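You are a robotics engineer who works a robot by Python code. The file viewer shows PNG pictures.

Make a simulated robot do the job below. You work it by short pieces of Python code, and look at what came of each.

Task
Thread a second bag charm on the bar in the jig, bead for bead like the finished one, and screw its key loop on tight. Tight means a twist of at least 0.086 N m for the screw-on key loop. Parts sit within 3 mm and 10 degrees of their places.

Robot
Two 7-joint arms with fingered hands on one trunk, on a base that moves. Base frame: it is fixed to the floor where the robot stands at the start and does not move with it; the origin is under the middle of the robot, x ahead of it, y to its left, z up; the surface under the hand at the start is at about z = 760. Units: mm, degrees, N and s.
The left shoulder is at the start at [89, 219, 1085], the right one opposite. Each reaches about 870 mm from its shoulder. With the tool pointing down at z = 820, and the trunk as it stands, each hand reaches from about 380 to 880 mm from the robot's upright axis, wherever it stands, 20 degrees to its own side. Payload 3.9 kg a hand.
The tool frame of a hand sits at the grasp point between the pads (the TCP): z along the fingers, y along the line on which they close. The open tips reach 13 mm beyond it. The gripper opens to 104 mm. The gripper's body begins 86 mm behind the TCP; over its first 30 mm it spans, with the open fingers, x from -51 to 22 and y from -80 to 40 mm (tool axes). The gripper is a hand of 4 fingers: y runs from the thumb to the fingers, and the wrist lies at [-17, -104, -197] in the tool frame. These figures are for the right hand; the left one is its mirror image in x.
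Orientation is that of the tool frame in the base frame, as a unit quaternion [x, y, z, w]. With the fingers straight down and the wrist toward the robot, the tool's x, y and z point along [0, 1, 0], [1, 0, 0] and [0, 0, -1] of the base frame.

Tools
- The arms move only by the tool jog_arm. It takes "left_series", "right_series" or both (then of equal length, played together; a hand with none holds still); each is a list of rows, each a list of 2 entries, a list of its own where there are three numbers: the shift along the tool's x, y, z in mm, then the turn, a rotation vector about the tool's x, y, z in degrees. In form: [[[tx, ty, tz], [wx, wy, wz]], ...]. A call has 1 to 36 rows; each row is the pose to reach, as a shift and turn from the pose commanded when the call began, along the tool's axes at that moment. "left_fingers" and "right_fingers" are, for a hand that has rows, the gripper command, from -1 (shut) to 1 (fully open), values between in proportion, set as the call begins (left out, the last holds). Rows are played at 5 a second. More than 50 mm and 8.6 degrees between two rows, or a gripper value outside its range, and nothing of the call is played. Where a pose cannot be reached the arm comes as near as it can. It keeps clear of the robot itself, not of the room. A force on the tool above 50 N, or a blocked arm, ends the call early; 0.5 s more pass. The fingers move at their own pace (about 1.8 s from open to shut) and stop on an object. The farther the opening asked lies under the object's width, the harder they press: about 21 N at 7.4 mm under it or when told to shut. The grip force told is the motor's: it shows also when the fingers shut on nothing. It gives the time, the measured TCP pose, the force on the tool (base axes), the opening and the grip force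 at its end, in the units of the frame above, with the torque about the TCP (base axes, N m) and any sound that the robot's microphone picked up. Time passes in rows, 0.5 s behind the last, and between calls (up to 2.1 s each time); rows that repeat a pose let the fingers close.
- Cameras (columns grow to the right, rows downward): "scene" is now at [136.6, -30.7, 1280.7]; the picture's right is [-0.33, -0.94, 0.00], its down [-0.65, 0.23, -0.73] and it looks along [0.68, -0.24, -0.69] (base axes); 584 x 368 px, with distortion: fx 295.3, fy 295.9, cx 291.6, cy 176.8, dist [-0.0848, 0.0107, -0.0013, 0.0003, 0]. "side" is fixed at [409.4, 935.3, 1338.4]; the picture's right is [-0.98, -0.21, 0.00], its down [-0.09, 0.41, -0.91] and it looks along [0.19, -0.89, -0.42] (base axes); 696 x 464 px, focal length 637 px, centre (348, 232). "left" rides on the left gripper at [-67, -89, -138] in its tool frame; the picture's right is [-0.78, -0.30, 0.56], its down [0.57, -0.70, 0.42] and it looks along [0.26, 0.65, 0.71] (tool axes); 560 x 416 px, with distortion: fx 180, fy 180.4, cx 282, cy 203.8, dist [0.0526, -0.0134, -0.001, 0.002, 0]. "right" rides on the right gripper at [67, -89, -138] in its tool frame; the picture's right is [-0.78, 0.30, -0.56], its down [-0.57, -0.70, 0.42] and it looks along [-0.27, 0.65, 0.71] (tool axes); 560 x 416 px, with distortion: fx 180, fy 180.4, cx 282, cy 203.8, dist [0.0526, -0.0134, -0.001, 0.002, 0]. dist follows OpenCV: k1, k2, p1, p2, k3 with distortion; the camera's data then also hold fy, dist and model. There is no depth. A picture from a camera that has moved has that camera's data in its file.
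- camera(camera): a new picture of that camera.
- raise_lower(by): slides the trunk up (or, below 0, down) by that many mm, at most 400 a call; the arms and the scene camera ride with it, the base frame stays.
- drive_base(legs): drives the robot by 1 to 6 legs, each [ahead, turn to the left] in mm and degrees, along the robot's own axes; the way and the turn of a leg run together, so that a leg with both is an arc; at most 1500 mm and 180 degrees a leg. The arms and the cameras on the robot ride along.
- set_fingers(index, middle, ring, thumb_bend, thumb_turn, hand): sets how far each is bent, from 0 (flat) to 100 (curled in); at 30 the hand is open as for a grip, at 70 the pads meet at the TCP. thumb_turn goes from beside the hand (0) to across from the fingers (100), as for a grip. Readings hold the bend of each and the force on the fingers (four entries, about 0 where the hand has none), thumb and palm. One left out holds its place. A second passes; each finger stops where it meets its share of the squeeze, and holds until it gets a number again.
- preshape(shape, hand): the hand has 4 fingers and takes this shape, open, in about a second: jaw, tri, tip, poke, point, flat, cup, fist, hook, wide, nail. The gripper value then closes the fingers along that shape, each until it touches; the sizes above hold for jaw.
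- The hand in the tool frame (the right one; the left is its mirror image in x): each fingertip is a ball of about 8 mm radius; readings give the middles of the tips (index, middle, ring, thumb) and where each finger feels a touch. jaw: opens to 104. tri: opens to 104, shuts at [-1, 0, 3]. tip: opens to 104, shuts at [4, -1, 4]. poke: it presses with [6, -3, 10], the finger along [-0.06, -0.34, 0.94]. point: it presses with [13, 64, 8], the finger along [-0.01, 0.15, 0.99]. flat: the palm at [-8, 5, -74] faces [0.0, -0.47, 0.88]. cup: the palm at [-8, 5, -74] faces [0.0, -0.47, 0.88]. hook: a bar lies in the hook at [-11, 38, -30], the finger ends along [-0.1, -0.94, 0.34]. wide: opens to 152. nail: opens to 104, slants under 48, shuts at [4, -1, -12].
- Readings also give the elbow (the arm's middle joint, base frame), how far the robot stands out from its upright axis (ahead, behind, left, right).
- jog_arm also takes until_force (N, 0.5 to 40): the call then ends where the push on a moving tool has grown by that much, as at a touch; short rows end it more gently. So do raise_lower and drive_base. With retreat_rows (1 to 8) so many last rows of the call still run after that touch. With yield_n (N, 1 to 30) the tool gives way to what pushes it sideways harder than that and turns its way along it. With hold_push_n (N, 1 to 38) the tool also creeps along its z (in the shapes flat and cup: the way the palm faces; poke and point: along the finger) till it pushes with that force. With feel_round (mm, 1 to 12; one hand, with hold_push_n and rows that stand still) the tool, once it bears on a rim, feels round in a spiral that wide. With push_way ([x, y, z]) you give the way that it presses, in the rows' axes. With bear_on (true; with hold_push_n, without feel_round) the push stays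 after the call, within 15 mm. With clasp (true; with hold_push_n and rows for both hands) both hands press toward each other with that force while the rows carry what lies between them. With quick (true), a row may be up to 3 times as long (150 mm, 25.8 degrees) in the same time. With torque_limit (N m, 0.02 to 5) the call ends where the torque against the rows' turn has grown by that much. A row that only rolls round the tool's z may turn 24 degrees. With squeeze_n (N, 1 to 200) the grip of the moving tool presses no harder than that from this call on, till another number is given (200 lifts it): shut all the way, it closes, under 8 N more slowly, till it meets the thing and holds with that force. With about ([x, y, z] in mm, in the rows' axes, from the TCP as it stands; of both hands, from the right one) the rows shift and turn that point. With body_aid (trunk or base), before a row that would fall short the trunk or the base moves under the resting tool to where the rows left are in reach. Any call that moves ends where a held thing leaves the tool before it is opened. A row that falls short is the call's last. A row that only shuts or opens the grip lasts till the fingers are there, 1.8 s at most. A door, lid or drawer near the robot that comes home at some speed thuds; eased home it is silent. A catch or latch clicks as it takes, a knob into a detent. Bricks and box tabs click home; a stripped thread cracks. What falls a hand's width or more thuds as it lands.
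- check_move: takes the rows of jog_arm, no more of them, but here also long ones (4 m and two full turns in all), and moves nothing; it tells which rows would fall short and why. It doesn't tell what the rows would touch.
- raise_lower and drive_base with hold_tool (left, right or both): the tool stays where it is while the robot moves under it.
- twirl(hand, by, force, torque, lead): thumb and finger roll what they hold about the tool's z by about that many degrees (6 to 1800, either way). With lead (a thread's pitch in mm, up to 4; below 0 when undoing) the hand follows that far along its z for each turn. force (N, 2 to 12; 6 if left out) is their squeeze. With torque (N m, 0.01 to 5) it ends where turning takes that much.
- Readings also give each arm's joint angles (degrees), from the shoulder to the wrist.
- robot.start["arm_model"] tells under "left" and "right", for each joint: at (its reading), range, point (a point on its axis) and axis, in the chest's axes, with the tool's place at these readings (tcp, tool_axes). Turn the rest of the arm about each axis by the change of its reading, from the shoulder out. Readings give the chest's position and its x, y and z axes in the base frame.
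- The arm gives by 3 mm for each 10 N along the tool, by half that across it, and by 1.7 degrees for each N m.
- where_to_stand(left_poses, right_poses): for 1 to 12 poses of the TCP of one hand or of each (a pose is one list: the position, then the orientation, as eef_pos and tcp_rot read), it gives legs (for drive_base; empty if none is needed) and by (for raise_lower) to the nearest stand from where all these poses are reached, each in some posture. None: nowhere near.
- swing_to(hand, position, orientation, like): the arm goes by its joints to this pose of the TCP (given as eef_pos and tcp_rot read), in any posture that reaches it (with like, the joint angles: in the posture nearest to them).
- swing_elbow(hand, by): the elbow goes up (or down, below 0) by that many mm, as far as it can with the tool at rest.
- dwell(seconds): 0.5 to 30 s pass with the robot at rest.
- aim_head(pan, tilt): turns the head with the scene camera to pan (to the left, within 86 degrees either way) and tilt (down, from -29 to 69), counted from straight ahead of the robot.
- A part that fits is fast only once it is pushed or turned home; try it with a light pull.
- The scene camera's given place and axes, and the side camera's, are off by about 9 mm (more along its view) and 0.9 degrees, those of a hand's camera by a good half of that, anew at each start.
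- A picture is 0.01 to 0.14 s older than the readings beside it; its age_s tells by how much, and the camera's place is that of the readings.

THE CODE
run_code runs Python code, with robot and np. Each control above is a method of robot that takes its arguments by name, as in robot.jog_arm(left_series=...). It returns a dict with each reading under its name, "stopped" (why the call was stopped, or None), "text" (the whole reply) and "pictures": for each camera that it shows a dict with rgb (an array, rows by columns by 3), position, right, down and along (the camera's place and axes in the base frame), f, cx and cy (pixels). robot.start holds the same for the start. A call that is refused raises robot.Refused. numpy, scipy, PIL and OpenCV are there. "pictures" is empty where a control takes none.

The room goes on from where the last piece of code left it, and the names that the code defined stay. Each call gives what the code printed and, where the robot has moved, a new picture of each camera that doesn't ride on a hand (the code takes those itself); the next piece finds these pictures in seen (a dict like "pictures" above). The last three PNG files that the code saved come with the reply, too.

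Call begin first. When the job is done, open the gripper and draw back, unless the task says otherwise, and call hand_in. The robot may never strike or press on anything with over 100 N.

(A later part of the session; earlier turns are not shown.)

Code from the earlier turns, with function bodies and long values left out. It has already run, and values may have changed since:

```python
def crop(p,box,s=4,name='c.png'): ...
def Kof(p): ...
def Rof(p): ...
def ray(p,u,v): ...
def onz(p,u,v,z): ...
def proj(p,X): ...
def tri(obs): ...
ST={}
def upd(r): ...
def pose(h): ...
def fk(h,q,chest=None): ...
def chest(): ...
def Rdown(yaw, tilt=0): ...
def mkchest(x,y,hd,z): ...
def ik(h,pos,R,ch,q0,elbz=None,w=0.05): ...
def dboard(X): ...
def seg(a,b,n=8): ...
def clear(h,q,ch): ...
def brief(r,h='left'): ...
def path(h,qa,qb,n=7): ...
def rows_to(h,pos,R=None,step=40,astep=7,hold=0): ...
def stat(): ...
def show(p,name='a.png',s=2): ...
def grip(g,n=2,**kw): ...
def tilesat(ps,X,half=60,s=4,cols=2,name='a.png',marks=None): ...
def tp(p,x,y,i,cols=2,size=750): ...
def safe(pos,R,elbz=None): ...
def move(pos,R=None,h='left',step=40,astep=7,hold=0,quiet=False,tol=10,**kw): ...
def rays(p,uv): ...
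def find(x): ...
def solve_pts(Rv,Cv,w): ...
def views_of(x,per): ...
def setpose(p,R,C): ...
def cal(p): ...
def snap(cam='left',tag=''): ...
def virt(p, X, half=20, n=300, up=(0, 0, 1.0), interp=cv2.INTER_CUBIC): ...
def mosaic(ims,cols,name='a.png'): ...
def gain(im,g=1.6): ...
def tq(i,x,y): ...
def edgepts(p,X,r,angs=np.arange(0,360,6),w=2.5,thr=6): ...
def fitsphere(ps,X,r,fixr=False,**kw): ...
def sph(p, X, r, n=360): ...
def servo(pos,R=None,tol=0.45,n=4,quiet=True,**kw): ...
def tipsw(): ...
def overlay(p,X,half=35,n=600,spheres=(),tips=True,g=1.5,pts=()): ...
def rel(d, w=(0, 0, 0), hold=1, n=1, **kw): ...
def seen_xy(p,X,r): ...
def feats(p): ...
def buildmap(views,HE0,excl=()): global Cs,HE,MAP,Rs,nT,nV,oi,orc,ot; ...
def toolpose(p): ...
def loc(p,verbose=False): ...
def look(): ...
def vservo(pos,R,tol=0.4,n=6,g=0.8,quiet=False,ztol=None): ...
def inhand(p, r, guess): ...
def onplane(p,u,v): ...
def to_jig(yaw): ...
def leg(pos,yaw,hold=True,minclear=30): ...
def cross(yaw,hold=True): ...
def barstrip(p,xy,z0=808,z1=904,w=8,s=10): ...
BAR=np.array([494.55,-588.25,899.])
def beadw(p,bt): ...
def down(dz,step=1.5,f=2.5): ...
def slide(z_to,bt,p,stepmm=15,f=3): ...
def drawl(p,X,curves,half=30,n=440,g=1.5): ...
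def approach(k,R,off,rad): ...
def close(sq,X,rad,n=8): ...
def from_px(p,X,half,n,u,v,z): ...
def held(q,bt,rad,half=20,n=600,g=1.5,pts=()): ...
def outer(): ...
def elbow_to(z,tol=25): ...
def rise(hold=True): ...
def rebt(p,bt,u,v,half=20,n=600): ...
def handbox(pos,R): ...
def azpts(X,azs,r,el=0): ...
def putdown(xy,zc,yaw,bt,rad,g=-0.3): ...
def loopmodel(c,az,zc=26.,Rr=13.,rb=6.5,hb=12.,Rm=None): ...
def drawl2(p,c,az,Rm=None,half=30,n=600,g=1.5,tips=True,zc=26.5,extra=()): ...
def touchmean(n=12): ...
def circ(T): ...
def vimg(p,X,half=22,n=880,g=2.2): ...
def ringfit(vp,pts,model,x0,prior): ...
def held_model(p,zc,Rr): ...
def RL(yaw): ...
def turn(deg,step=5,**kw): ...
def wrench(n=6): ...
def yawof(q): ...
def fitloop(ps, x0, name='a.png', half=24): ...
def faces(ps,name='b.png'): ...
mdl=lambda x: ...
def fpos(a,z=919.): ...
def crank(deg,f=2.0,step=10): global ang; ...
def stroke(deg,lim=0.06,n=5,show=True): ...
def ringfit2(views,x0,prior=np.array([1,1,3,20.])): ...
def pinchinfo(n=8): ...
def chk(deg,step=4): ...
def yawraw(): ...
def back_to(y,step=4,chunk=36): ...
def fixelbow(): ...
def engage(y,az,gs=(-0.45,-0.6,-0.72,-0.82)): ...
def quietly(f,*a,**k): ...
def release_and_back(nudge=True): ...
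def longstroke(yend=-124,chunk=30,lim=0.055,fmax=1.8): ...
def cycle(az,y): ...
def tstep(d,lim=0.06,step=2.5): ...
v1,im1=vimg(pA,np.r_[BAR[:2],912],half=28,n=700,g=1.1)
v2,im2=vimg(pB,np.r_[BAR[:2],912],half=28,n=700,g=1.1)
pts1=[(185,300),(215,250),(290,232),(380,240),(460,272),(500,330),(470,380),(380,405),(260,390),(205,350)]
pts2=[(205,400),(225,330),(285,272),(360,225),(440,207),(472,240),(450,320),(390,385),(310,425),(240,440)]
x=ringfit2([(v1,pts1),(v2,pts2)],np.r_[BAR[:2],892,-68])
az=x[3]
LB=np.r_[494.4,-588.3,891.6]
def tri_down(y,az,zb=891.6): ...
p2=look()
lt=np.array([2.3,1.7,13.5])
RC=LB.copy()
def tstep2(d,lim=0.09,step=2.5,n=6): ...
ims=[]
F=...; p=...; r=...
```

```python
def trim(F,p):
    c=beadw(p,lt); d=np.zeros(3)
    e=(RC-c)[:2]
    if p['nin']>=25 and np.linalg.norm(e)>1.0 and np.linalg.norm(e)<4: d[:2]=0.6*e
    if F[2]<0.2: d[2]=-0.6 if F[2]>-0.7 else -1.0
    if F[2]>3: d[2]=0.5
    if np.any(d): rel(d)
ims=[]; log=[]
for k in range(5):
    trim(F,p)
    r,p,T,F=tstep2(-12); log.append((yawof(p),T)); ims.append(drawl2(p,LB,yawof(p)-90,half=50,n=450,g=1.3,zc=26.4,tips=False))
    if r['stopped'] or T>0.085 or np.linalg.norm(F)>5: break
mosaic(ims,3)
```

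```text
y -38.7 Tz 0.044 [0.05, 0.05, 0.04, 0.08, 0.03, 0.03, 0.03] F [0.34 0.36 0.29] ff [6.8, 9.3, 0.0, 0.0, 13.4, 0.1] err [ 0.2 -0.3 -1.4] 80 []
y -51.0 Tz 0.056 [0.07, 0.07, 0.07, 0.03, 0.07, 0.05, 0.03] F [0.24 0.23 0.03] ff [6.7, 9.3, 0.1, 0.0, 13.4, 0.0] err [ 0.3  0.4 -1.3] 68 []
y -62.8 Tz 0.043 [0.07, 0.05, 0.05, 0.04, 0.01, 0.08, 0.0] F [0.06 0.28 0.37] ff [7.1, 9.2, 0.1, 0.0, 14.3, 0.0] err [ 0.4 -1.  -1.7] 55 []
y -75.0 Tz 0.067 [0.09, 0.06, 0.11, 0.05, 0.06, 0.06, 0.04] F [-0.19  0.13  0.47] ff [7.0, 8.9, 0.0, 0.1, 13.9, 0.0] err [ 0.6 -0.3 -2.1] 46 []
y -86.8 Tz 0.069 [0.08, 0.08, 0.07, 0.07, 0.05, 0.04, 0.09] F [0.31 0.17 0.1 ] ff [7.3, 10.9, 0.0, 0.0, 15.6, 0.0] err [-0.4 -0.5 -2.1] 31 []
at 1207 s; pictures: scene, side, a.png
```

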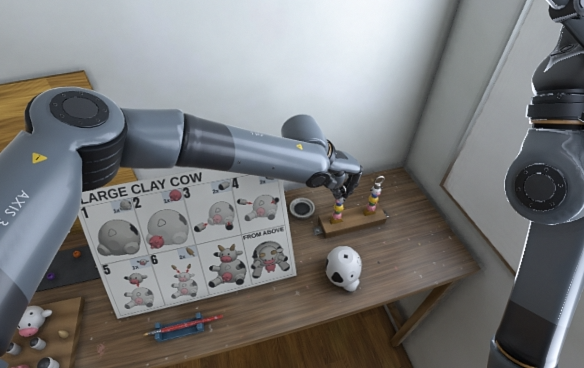

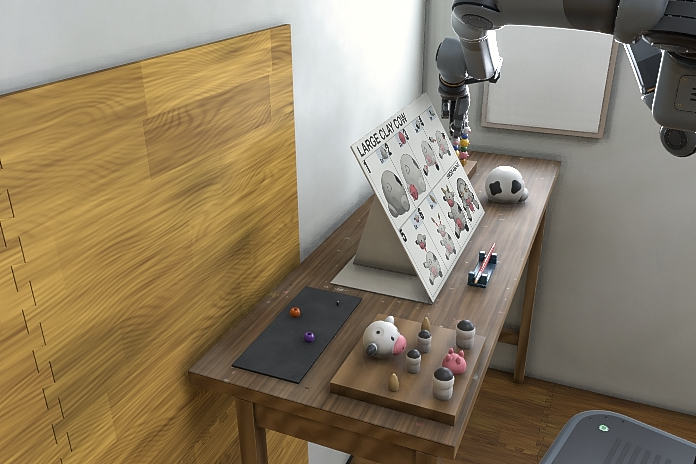

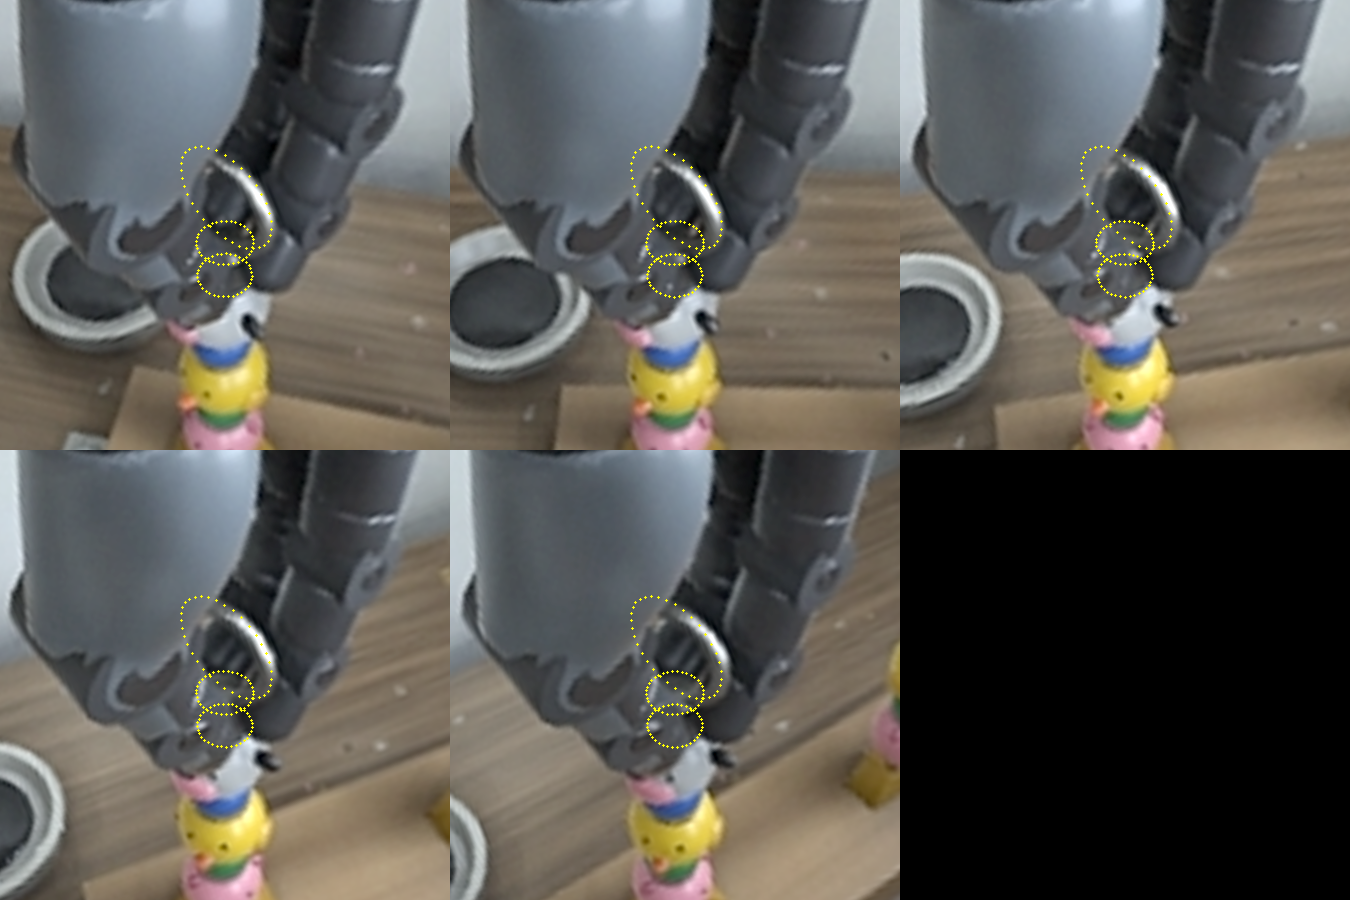

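```python
for y in (-105,-115,-124,-130,-135):
    R_=Rdown(y); e,mc,c,q=safe(RC-R_.apply(lt)+[0,0,-2],R_,elbz=1180); print(y,np.round(e,2),{k:int(v) for k,v in c.items()},np.round(q))
stat()
ims=[]
for k in range(2):
    trim(F,p)
    r,p,T,F=tstep2(-9,step=2.3,n=8); log.append((yawof(p),T)); stat(); ims.append(drawl2(p,LB,yawof(p)-90,half=40,n=650,g=1.5,zc=26.4,tips=False))
    if r['stopped'] or T>0.1 or np.linalg.norm(F)>5: break
mosaic(ims,2)
```

```text
-105 0.0 {'upper': 164, 'fore': 30, 'wrist': 35, 'cam': 74, 'hand': 73} [ 78.  21. -79.  69.  97. -45. -24.]
-115 0.0 {'upper': 168, 'fore': 30, 'wrist': 36, 'cam': 56, 'hand': 70} [ 79.  17. -76.  60. 106. -51. -42.]
-124 0.0 {'upper': 175, 'fore': 31, 'wrist': 41, 'cam': 41, 'hand': 69} [ 80.  12. -74.  50. 112. -59. -57.]
-130 0.0 {'upper': 183, 'fore': 34, 'wrist': 46, 'cam': 31, 'hand': 71} [ 81.   7. -71.  41. 114. -65. -67.]
-135 0.01 {'upper': 198, 'fore': 38, 'wrist': 51, 'cam': 23, 'hand': 73} [ 82.  -0. -64.  28. 110. -72. -76.]
q [92.0, 24.0, -103.5, 79.7, 87.9, -24.3, 17.9] elb [440.8, -166.7, 1248.6] chest z 1221.6 {'upper': 210, 'fore': 39, 'wrist': 44, 'cam': 106, 'hand': 64}
y -96.0 Tz 0.073 [0.13, 0.1, 0.09, 0.07, 0.05, 0.07, 0.04, 0.07, 0.04] F [0.12 0.16 0.43] ff [6.8, 9.6, 0.0, 0.0, 14.1, 0.1] err [-1.  -0.5 -2.1] 24 []
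q [87.6, 23.5, -95.3, 75.1, 99.5, -30.8, -6.3] elb [438.8, -164.3, 1229.4] chest z 1221.6 {'upper': 194, 'fore': 31, 'wrist': 37, 'cam': 90, 'hand': 69}
y -105.0 Tz 0.064 [0.11, 0.07, 0.05, 0.04, 0.03, 0.05, 0.06, 0.11, 0.06] F [0.26 0.09 0.4 ] ff [7.5, 9.9, 0.1, 0.0, 15.1, 0.0] err [-1.  -1.2 -3.3] 15 []
q [83.4, 21.5, -87.3, 69.0, 106.3, -38.9, -25.6] elb [438.4, -168.8, 1206.6] chest z 1221.6 {'upper': 180, 'fore': 27, 'wrist': 33, 'cam': 73, 'hand': 73}
at 1218 s; pictures: scene, side, a.png
```

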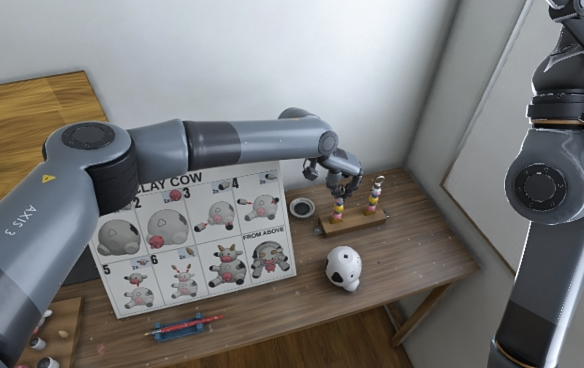

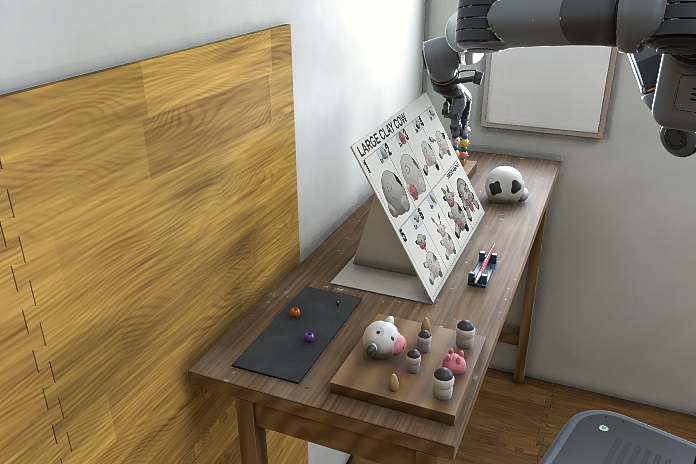

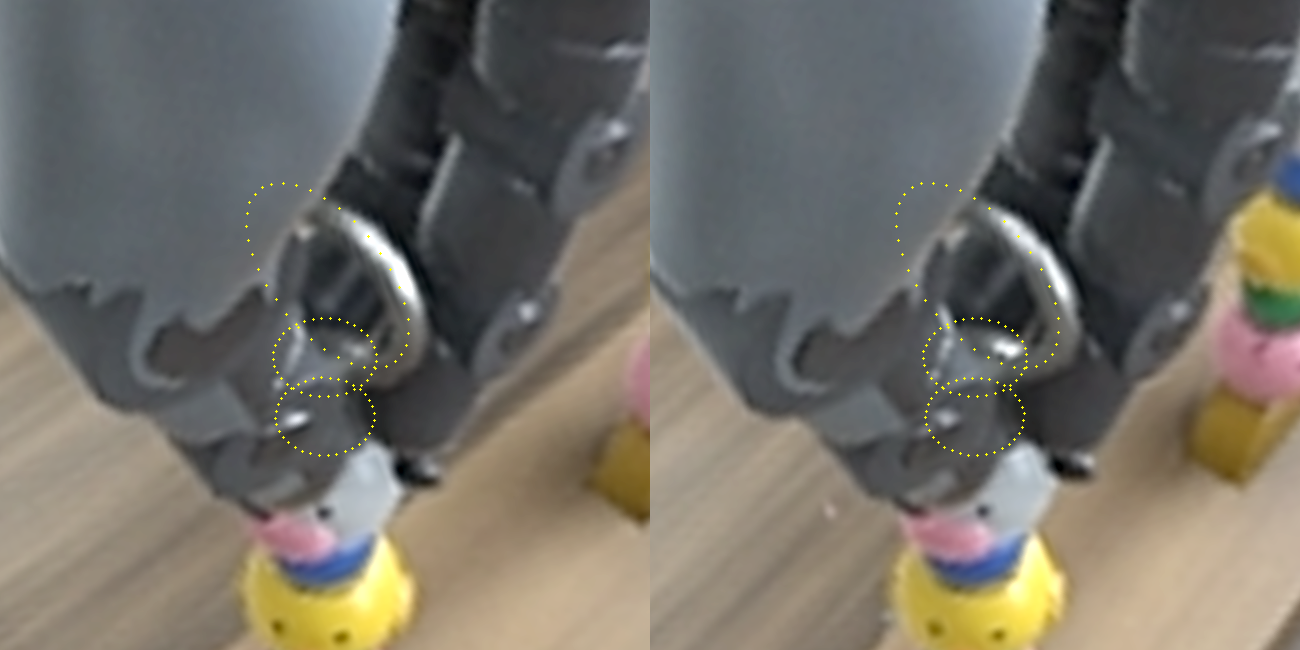

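```python
r=turn(3,step=1.5)
for i in range(2):
    r=grip(-0.5,4)
    if not r['stopped']: break
print(r['left_opening'],r['left_finger forces'])
r=rel([0,0,2.0]); pA=look(); print(beadw(pA,lt)-RC,pA['nin'])
r=turn(22,step=2.4); pB=look(); print(beadw(pB,lt)-RC,pB['nin'],r['left_finger forces']); stat()
v1,im1=vimg(pA,np.r_[BAR[:2],905],half=35,n=700,g=1.5)
v2,im2=vimg(pB,np.r_[BAR[:2],905],half=35,n=700,g=1.5)
mosaic([im1,im2],2)
```

```text
yaw -102.2 t 1218.8 stop None | pos [493.7, -586.3, 902.2] F [0.3, -1.4, -0.1] T [0.03, -0.04, 0.03] open 3.7 grip 14.4
["left joints allow a turn about the tool's z of: [30.0, -10.0]"]
26.7 [0.0, 0.1, 0.0, 0.0, 0.0, 0.0]
[-0.22 -0.87 -0.92] 30
yaw -80.0 t 1224.2 stop None | pos [490.5, -587.7, 905.4] F [1.3, 0.0, 0.2] T [0.04, -0.03, -0.02] open 27.0 grip 0.0
["left joints allow a turn about the tool's z of: [0.0, 0.0]"]
[-0.97 -0.21 -0.59] 36 [0.1, 0.0, 0.0, 0.1, 0.0, 0.1]
q [96.4, 23.4, -110.0, 82.1, 79.1, -21.4, 37.1] elb [435.5, -171.9, 1264.7] chest z 1220.5 {'upper': 226, 'fore': 48, 'wrist': 52, 'cam': 119, 'hand': 63}
at 1224 s; pictures: scene, side, a.png
```

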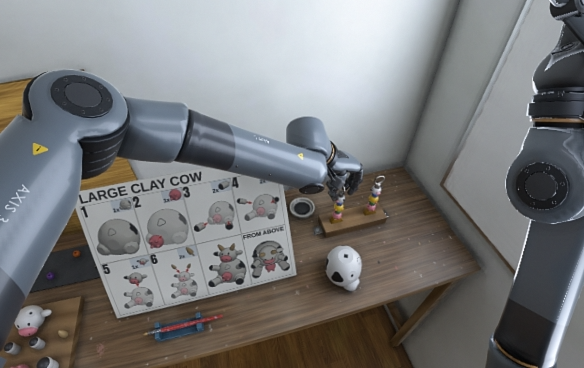

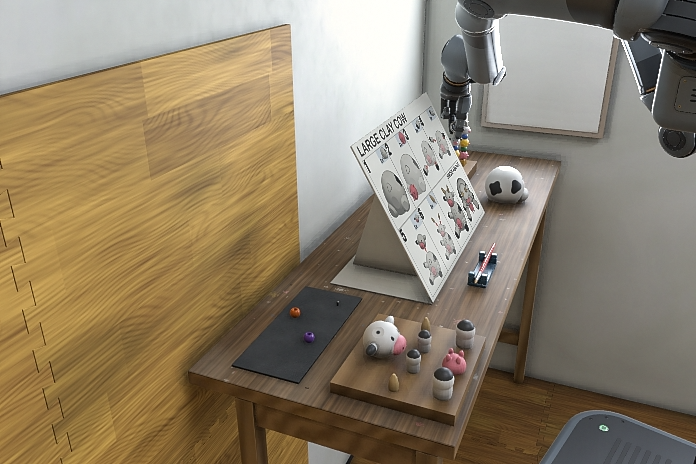

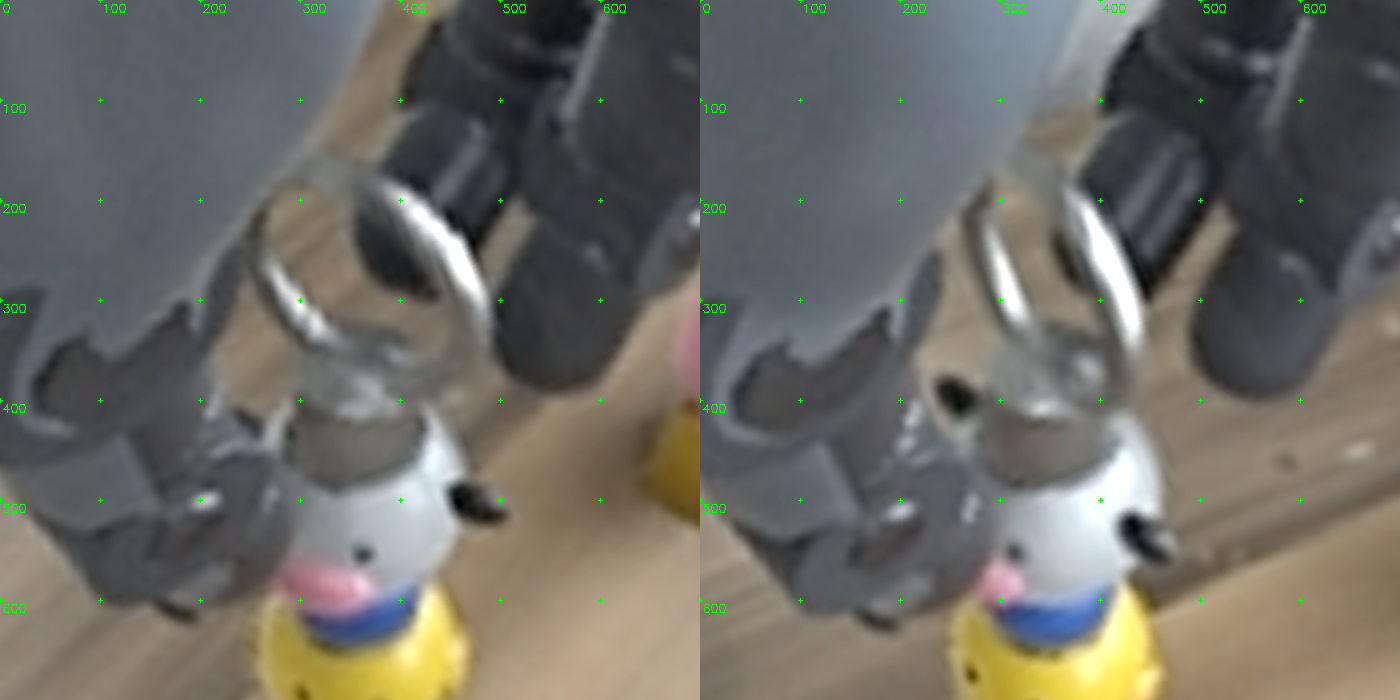

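```python
pts1=[(258,235),(275,280),(315,325),(330,170),(390,195),(440,245),(472,305),(468,365)]
pts2=[(278,200),(292,255),(315,312),(335,165),(378,210),(410,270),(430,335),(422,385)]
x=ringfit2([(v1,pts1),(v2,pts2)],np.r_[BAR[:2],891,-5])
mosaic([drawl2(pA,x[:3],x[3],half=35,g=1.5,zc=26.4),drawl2(pB,x[:3],x[3],half=35,g=1.5,zc=26.4)],2)
```

```text
[ 493.08 -587.64  890.95   -4.59] [0.45 0.49 0.76 1.16] rms 0.5612777102967852
at 1224 s; pictures: a.png
```

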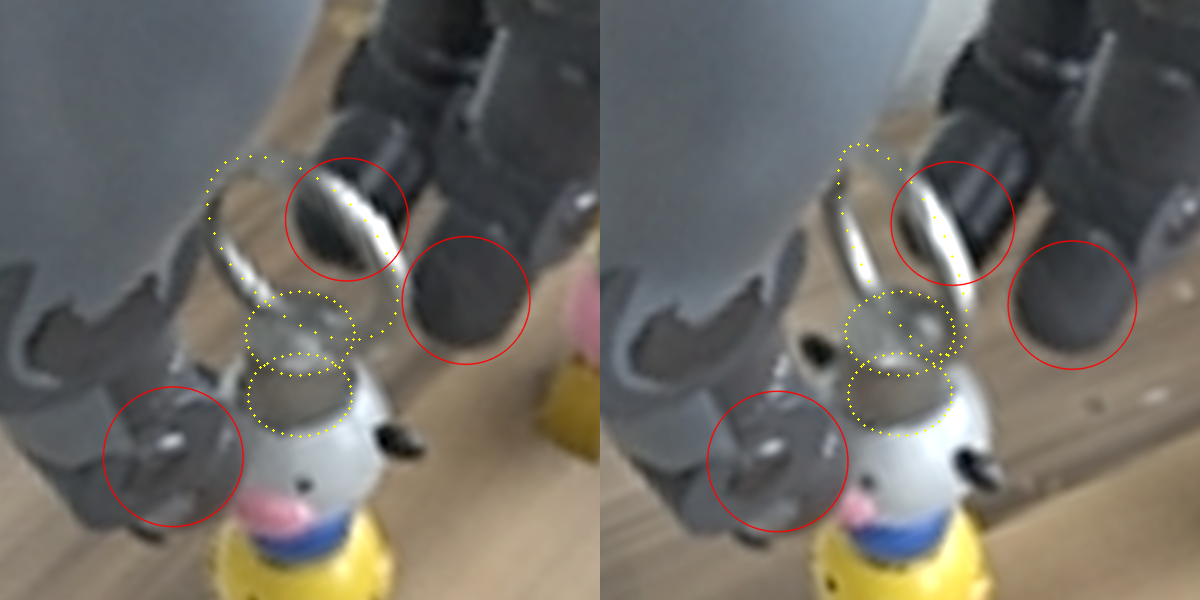

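```python
r=turn(2,step=2)
p2=close(7,LB,7,n=10)
r=grip(-1,6,squeeze_n=18); print(r['left_fingertips'],r['left_finger forces'],r.get('left_touch'),r['left_gripper_force'],r['left_mean force'])
T,F=wrench(6); p=look()
mosaic([drawl2(p,np.r_[LB[:2],891],-4.6,half=40,n=700,g=1.5,zc=26.4,tips=False)],1)
```

```text
yaw -78.1 t 1224.6 stop None | pos [491.2, -588.2, 905.3] F [-0.6, 0.7, -0.8] T [-0.03, -0.03, -0.03] open 27.0 grip 0.2
["left joints allow a turn about the tool's z of: [0.0, -100.0]"]
t 1227.8 stop None | pos [491.4, -588.2, 905.1] F [-0.7, 0.9, 0.9] T [0.02, -0.01, 0.0] open 4.4 grip 6.5
[[-6.5, 5.8, 3.6], [11.5, 9.0, 3.9], [30.5, -5.0, -64.1], [-0.3, -13.4, 2.7]] [3.2, 4.1, 0.0, 0.0, 5.8, 0.0] [[-2.0, 3.8, 5.3], [8.1, 3.5, 4.3], None, [1.6, -7.5, 3.1]] [-0.06, -0.1, 0.09]
[[-6.9, 3.4, 3.7], [11.5, 9.0, 3.9], [29.6, -3.4, -62.9], [1.0, -11.8, 1.8]] [9.2, 13.4, 0.1, 0.0, 15.4, 0.0] [[-2.7, 2.1, 2.9], [8.2, 5.2, 3.7], None, [2.1, -6.3, 4.2]] 18.5 [-0.04, -0.42, 0.32]
F [ 0.05 -0.08  0.55] T 0.007 -0.010 -0.013 +- 0.003 ff [9.5, 14.8, 0.2, 0.0, 15.7, 0.0]
at 1232 s; pictures: scene, side, a.png
```

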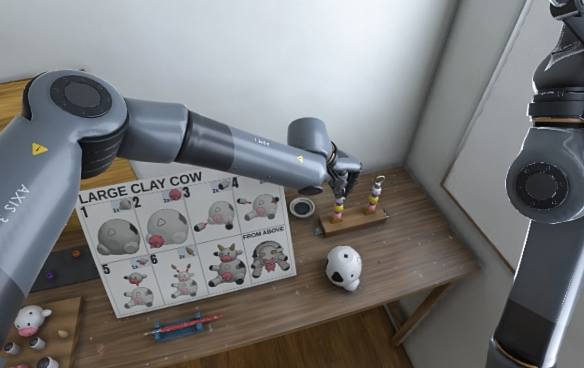

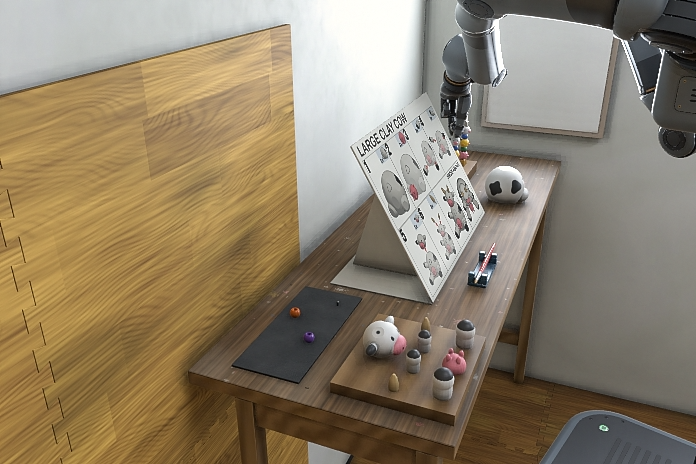

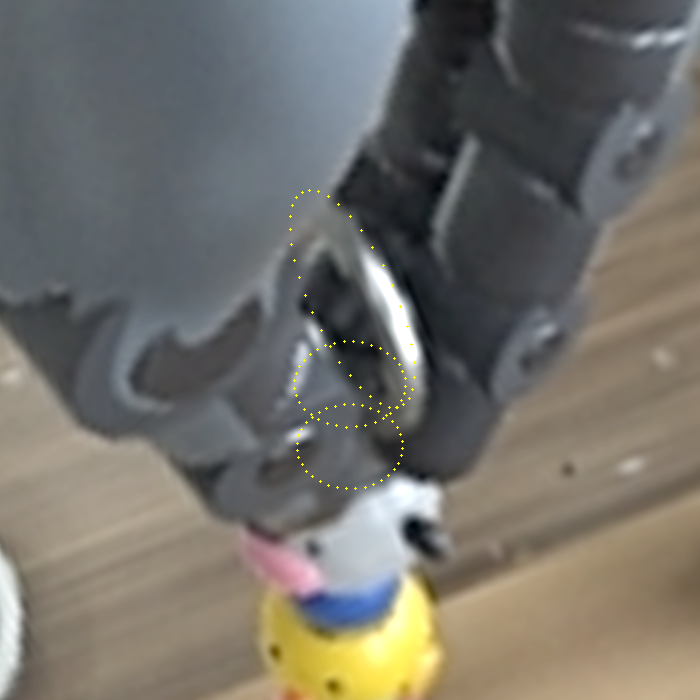

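```python
lt=np.array([3.2,0.4,14.0]); RC=np.r_[494.0,-588.1,891.0]
print(beadw(p,lt)-RC)
ims=[]
for k in range(4):
    r,p,T,F=tstep2(-12.2,lim=0.15,step=2.4,n=6); log.append((yawof(p),T)); stat(); ims.append(drawl2(p,RC,yawof(p)-105,half=40,n=550,g=1.5,zc=26.4,tips=False))
    if r['stopped'] or T>0.115 or np.linalg.norm(F)>5 or min(clear('left',np.array(ST['left_joint angles']),chest()).values())<20: break
    if F[2]<-0.5: rel([0,0,-0.6])
mosaic(ims,2)
```

```text
[ 0.53  0.75 -0.08]
y -90.1 Tz 0.023 [0.04, 0.01, 0.02, 0.03, 0.05, 0.0, 0.01] F [ 0.57 -0.38  0.75] ff [6.9, 16.5, 0.1, 0.0, 17.2, 0.0] err [0.3 1.4 0.3] 31 []
q [93.6, 23.6, -103.8, 78.5, 96.9, -24.3, 8.1] elb [438.7, -169.1, 1254.3] chest z 1221.1 {'upper': 216, 'fore': 39, 'wrist': 43, 'cam': 102, 'hand': 66}
y -102.4 Tz 0.057 [0.09, 0.06, 0.07, 0.07, 0.03, 0.06, 0.02] F [ 0.59 -0.33  3.37] ff [6.3, 12.4, 0.0, 0.0, 15.3, 0.1] err [-0.4 -0.7  3. ] 17 []
q [86.6, 22.4, -91.3, 71.2, 107.2, -35.8, -20.5] elb [439.2, -166.3, 1221.5] chest z 1221.1 {'upper': 191, 'fore': 34, 'wrist': 39, 'cam': 82, 'hand': 74}
y -114.3 Tz 0.059 [0.05, 0.09, 0.06, 0.07, 0.03, 0.07, 0.04] F [ 1.   -1.07  6.82] ff [9.4, 13.6, 0.0, 0.0, 17.3, 0.0] err [ 0.1 -0.1  2.6] 20 []
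q [82.2, 18.4, -81.9, 61.6, 112.8, -47.5, -42.3] elb [428.4, -177.7, 1197.8] chest z 1220.9 {'upper': 178, 'fore': 33, 'wrist': 37, 'cam': 60, 'hand': 70}
at 1246 s; pictures: scene, side, a.png
```

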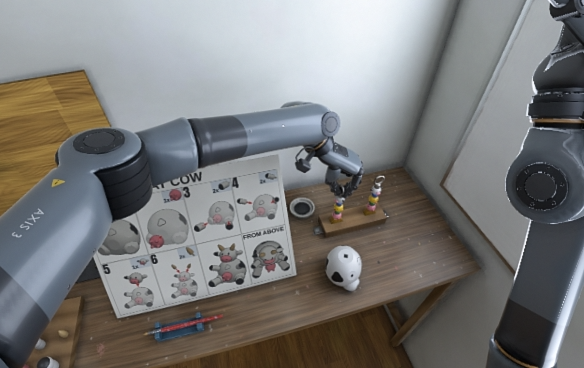

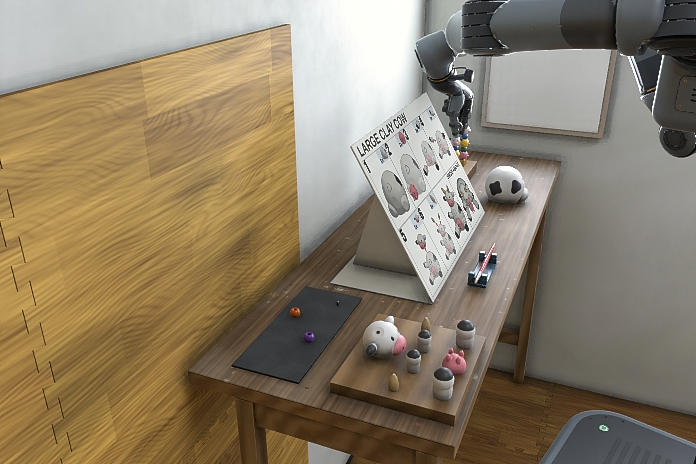

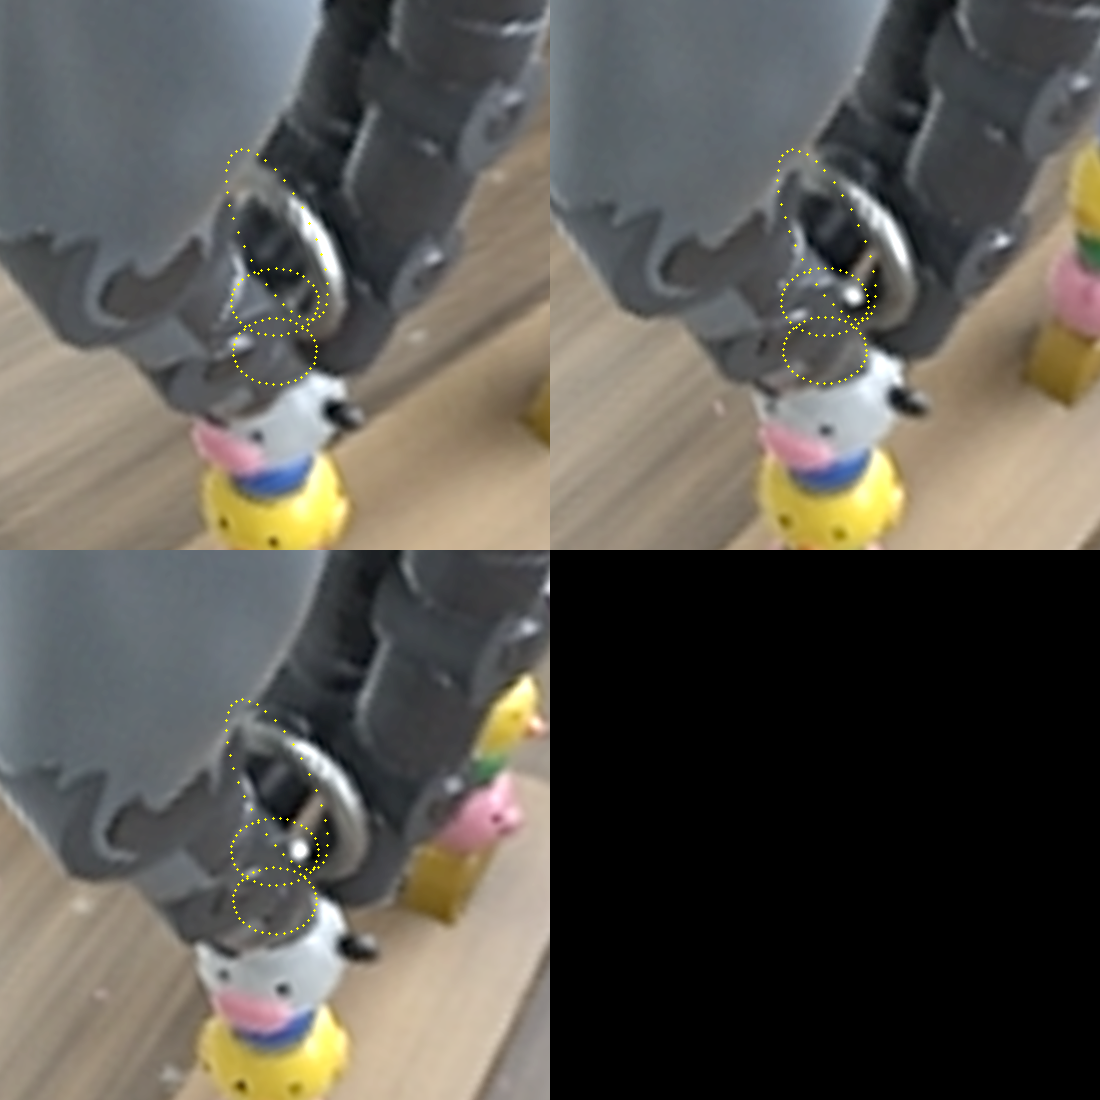

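```python
for i in range(2):
    r=grip(-0.5,4)
    if not r['stopped']: break
print(r['left_opening'],r['left_finger forces'],r['left_mean force'])
pA=look(); print(beadw(pA,lt)-RC,pA['nin'])
r=turn(26,step=2.4); pB=look(); print(beadw(pB,lt)-RC,pB['nin'],r['left_finger forces']); stat()
v1,im1=vimg(pA,np.r_[BAR[:2],905],half=35,n=700,g=1.5)
v2,im2=vimg(pB,np.r_[BAR[:2],905],half=35,n=700,g=1.5)
mosaic([im1,im2],2)
```

```text
27.6 [0.0, 0.0, 0.1, 0.0, 0.1, 0.0] [0.22, -0.26, 0.67]
[ 0.59 -0.64  3.17] 22
yaw -88.7 t 1251.9 stop None | pos [492.1, -588.3, 904.2] F [0.7, 1.4, 0.6] T [0.0, -0.03, -0.03] open 27.6 grip 0.2
["left joints allow a turn about the tool's z of: [0.0, 0.0]"]
[-0.17 -0.89 -1.09] 30 [0.0, 0.0, 0.0, 0.0, 0.0, 0.0]
q [93.2, 23.6, -103.8, 78.8, 94.2, -24.3, 11.6] elb [438.8, -168.1, 1252.7] chest z 1220.8 {'upper': 214, 'fore': 39, 'wrist': 45, 'cam': 105, 'hand': 66}
at 1252 s; pictures: scene, side, a.png
```

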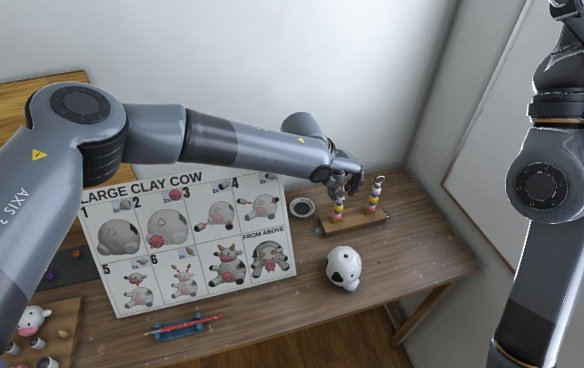

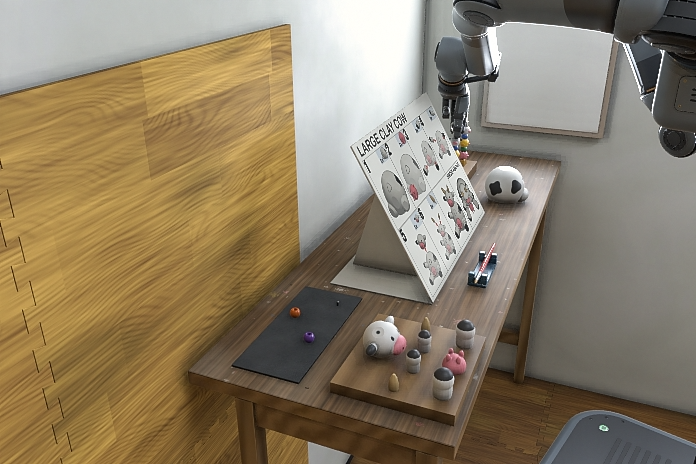

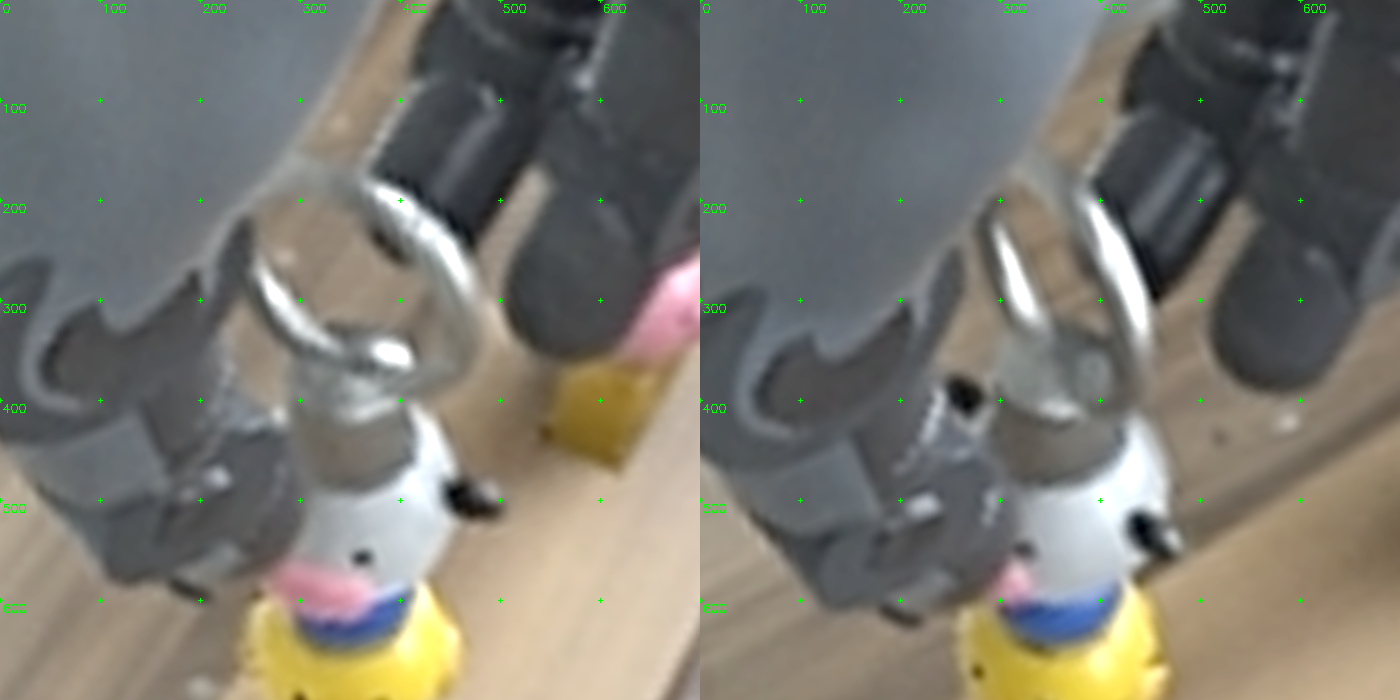

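```python
r=grip(-0.3,3)
r=rel([0,0,50],n=9,until_force=2); brief(r); assert not r['stopped']
pA=look(); quietly(back_to,-50); pB=look()
r=rel([-45,10,0],n=3); pC=look()
ims=[vimg(q,np.r_[BAR[:2],850],half=80,n=700,g=1.3)[1] for q in (pA,pC)]
mosaic(ims,2)
ims=[gain(sph(q,np.r_[BAR[:2],z],12.1,720),1.2) for z in (881,848.8,816.2) for q in (pA,pB)]
mosaic(ims,2,'c.png'); stat()
```

```text
t 1255.3 stop None | pos [490.1, -585.9, 956.5] F [-0.6, -0.6, 1.0] T [-0.03, 0.01, 0.02] open 36.4 grip 0.0

q [103.9, 25.4, -108.7, 97.9, 55.4, -45.1, 91.9] elb [432.1, -172.3, 1305.1] chest z 1218.4 {'upper': 263, 'fore': 155, 'wrist': 124, 'cam': 217, 'hand': 87}
at 1259 s; pictures: scene, side, a.png, c.png
```

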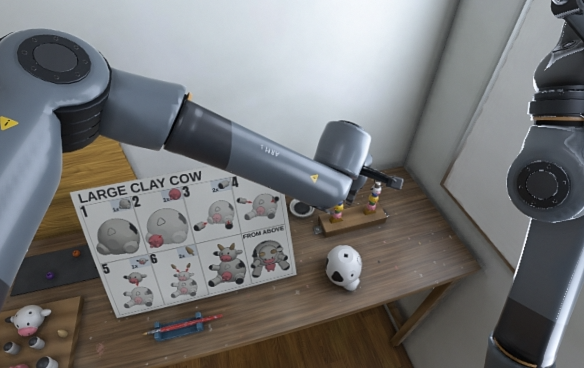

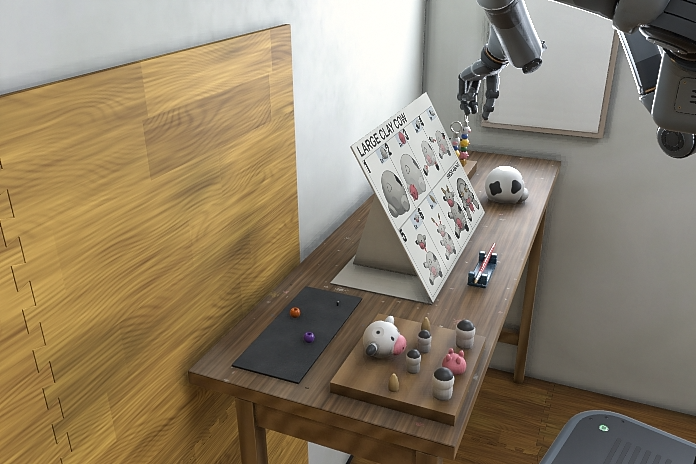

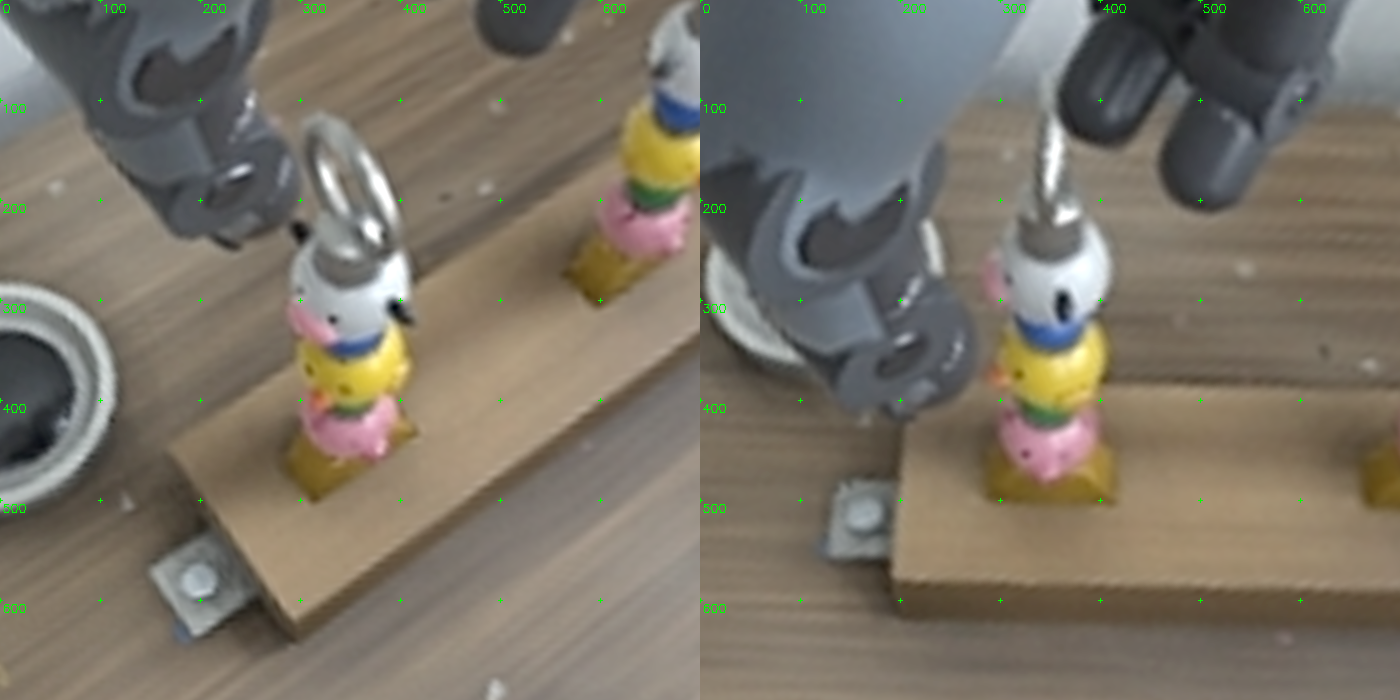

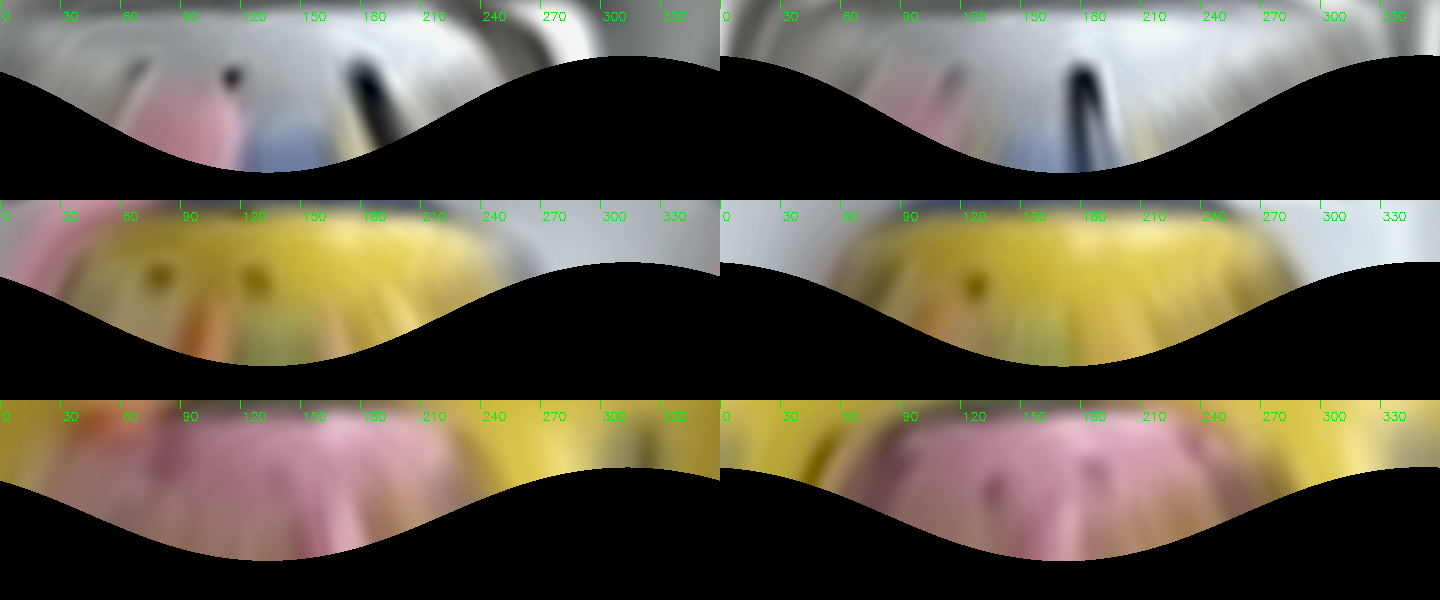

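```python
def fixelbow(dz=55,ez=1205):
    r=rel([0,0,dz],n=3)
    pos,R_=pose('left'); e,mc,c,q=safe(pos,R_,elbz=ez); print(np.round(q),int(mc))
    r=upd(robot.swing_to(hand='left',position=pos.tolist(),orientation=R_.as_quat().tolist(),like=[float(a) for a in q])); stat(); print(outer())
fixelbow(55,1235)
COW=np.r_[494.4,-588.3,881.0]; lt=np.array([1.3,-0.5,3.7]); RC=COW.copy()
for y in (-70,-62,-40,0,20):
    R_=Rdown(y); e,mc,c,q=safe(COW-R_.apply(lt),R_,elbz=1185); print(y,np.round(e,2),{k:int(v) for k,v in c.items()},np.round(q))
r=grip(-0.05,4,squeeze_n=7); print(r['left_fingertips'])
R=Rdown(-60)
move(COW+[0,0,85]-R.apply(lt),R,step=20,astep=4)
p=vservo(COW+[0,0,72]-R.apply(lt),R,tol=0.5,ztol=2,n=4)
r=rel([0,0,-40],n=8,until_force=2); brief(r); stat(); assert not r['stopped']
p=look(); print(beadw(p,lt)-COW,p['nin'])
mosaic([overlay(p,np.r_[BAR[:2],900],60,800,spheres=[(COW,12)],g=1.4)],1)
```

```text
[ 87.  28. -84.  99.  52. -65.  74.] 108
q [84.7, 27.7, -81.3, 98.9, 50.7, -66.6, 72.8] elb [448.3, -139.4, 1223.0] chest z 1221.3 {'upper': 190, 'fore': 182, 'wrist': 147, 'cam': 241, 'hand': 109}
204.55366712694746
-70 0.0 {'upper': 165, 'fore': 49, 'wrist': 56, 'cam': 128, 'hand': 63} [ 79.  23. -93.  80.  57. -38.  47.]
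-62 0.0 {'upper': 165, 'fore': 61, 'wrist': 66, 'cam': 141, 'hand': 61} [ 80.  23. -94.  81.  51. -42.  59.]
-40 0.0 {'upper': 169, 'fore': 91, 'wrist': 88, 'cam': 174, 'hand': 69} [ 81.  18. -95.  80.  44. -56.  85.]
0 0.0 {'upper': 193, 'fore': 128, 'wrist': 112, 'cam': 217, 'hand': 87} [ 85.   4. -97.  65.  55. -79. 115.]
20 0.0 {'upper': 221, 'fore': 148, 'wrist': 120, 'cam': 227, 'hand': 71} [  88.   -7. -100.   48.   67.  -85.  125.]
[[-9.6, 32.0, 3.6], [11.3, 31.5, 4.4], [29.8, -7.5, -54.2], [-0.9, -32.8, 2.5]]
t 1264.1 stop None | pos [493.0, -589.6, 968.8] F [0.0, -0.5, -0.2] T [-0.02, -0.03, -0.03] open 48.4 grip 0.1
vservo 3 nin 65 err [ 0.16  0.7  -0.17] [ 0.21  0.04 -0.11] F [0.1, 0.1, 0.2] ff [0.0, 0.0, 0.1, 0.0, 0.1, 0.1]
t 1268.5 stop None | pos [494.4, -588.2, 916.4] F [0.2, 0.3, 0.4] T [0.02, 0.02, 0.0] open 48.4 grip 0.1
q [77.2, 24.1, -86.2, 84.3, 49.3, -49.1, 57.3] elb [443.0, -145.8, 1178.9] chest z 1223.0 {'upper': 161, 'fore': 81, 'wrist': 77, 'cam': 154, 'hand': 61}
[ 0.69  0.49 32.85] 61
at 1269 s; pictures: scene, side, a.png
```

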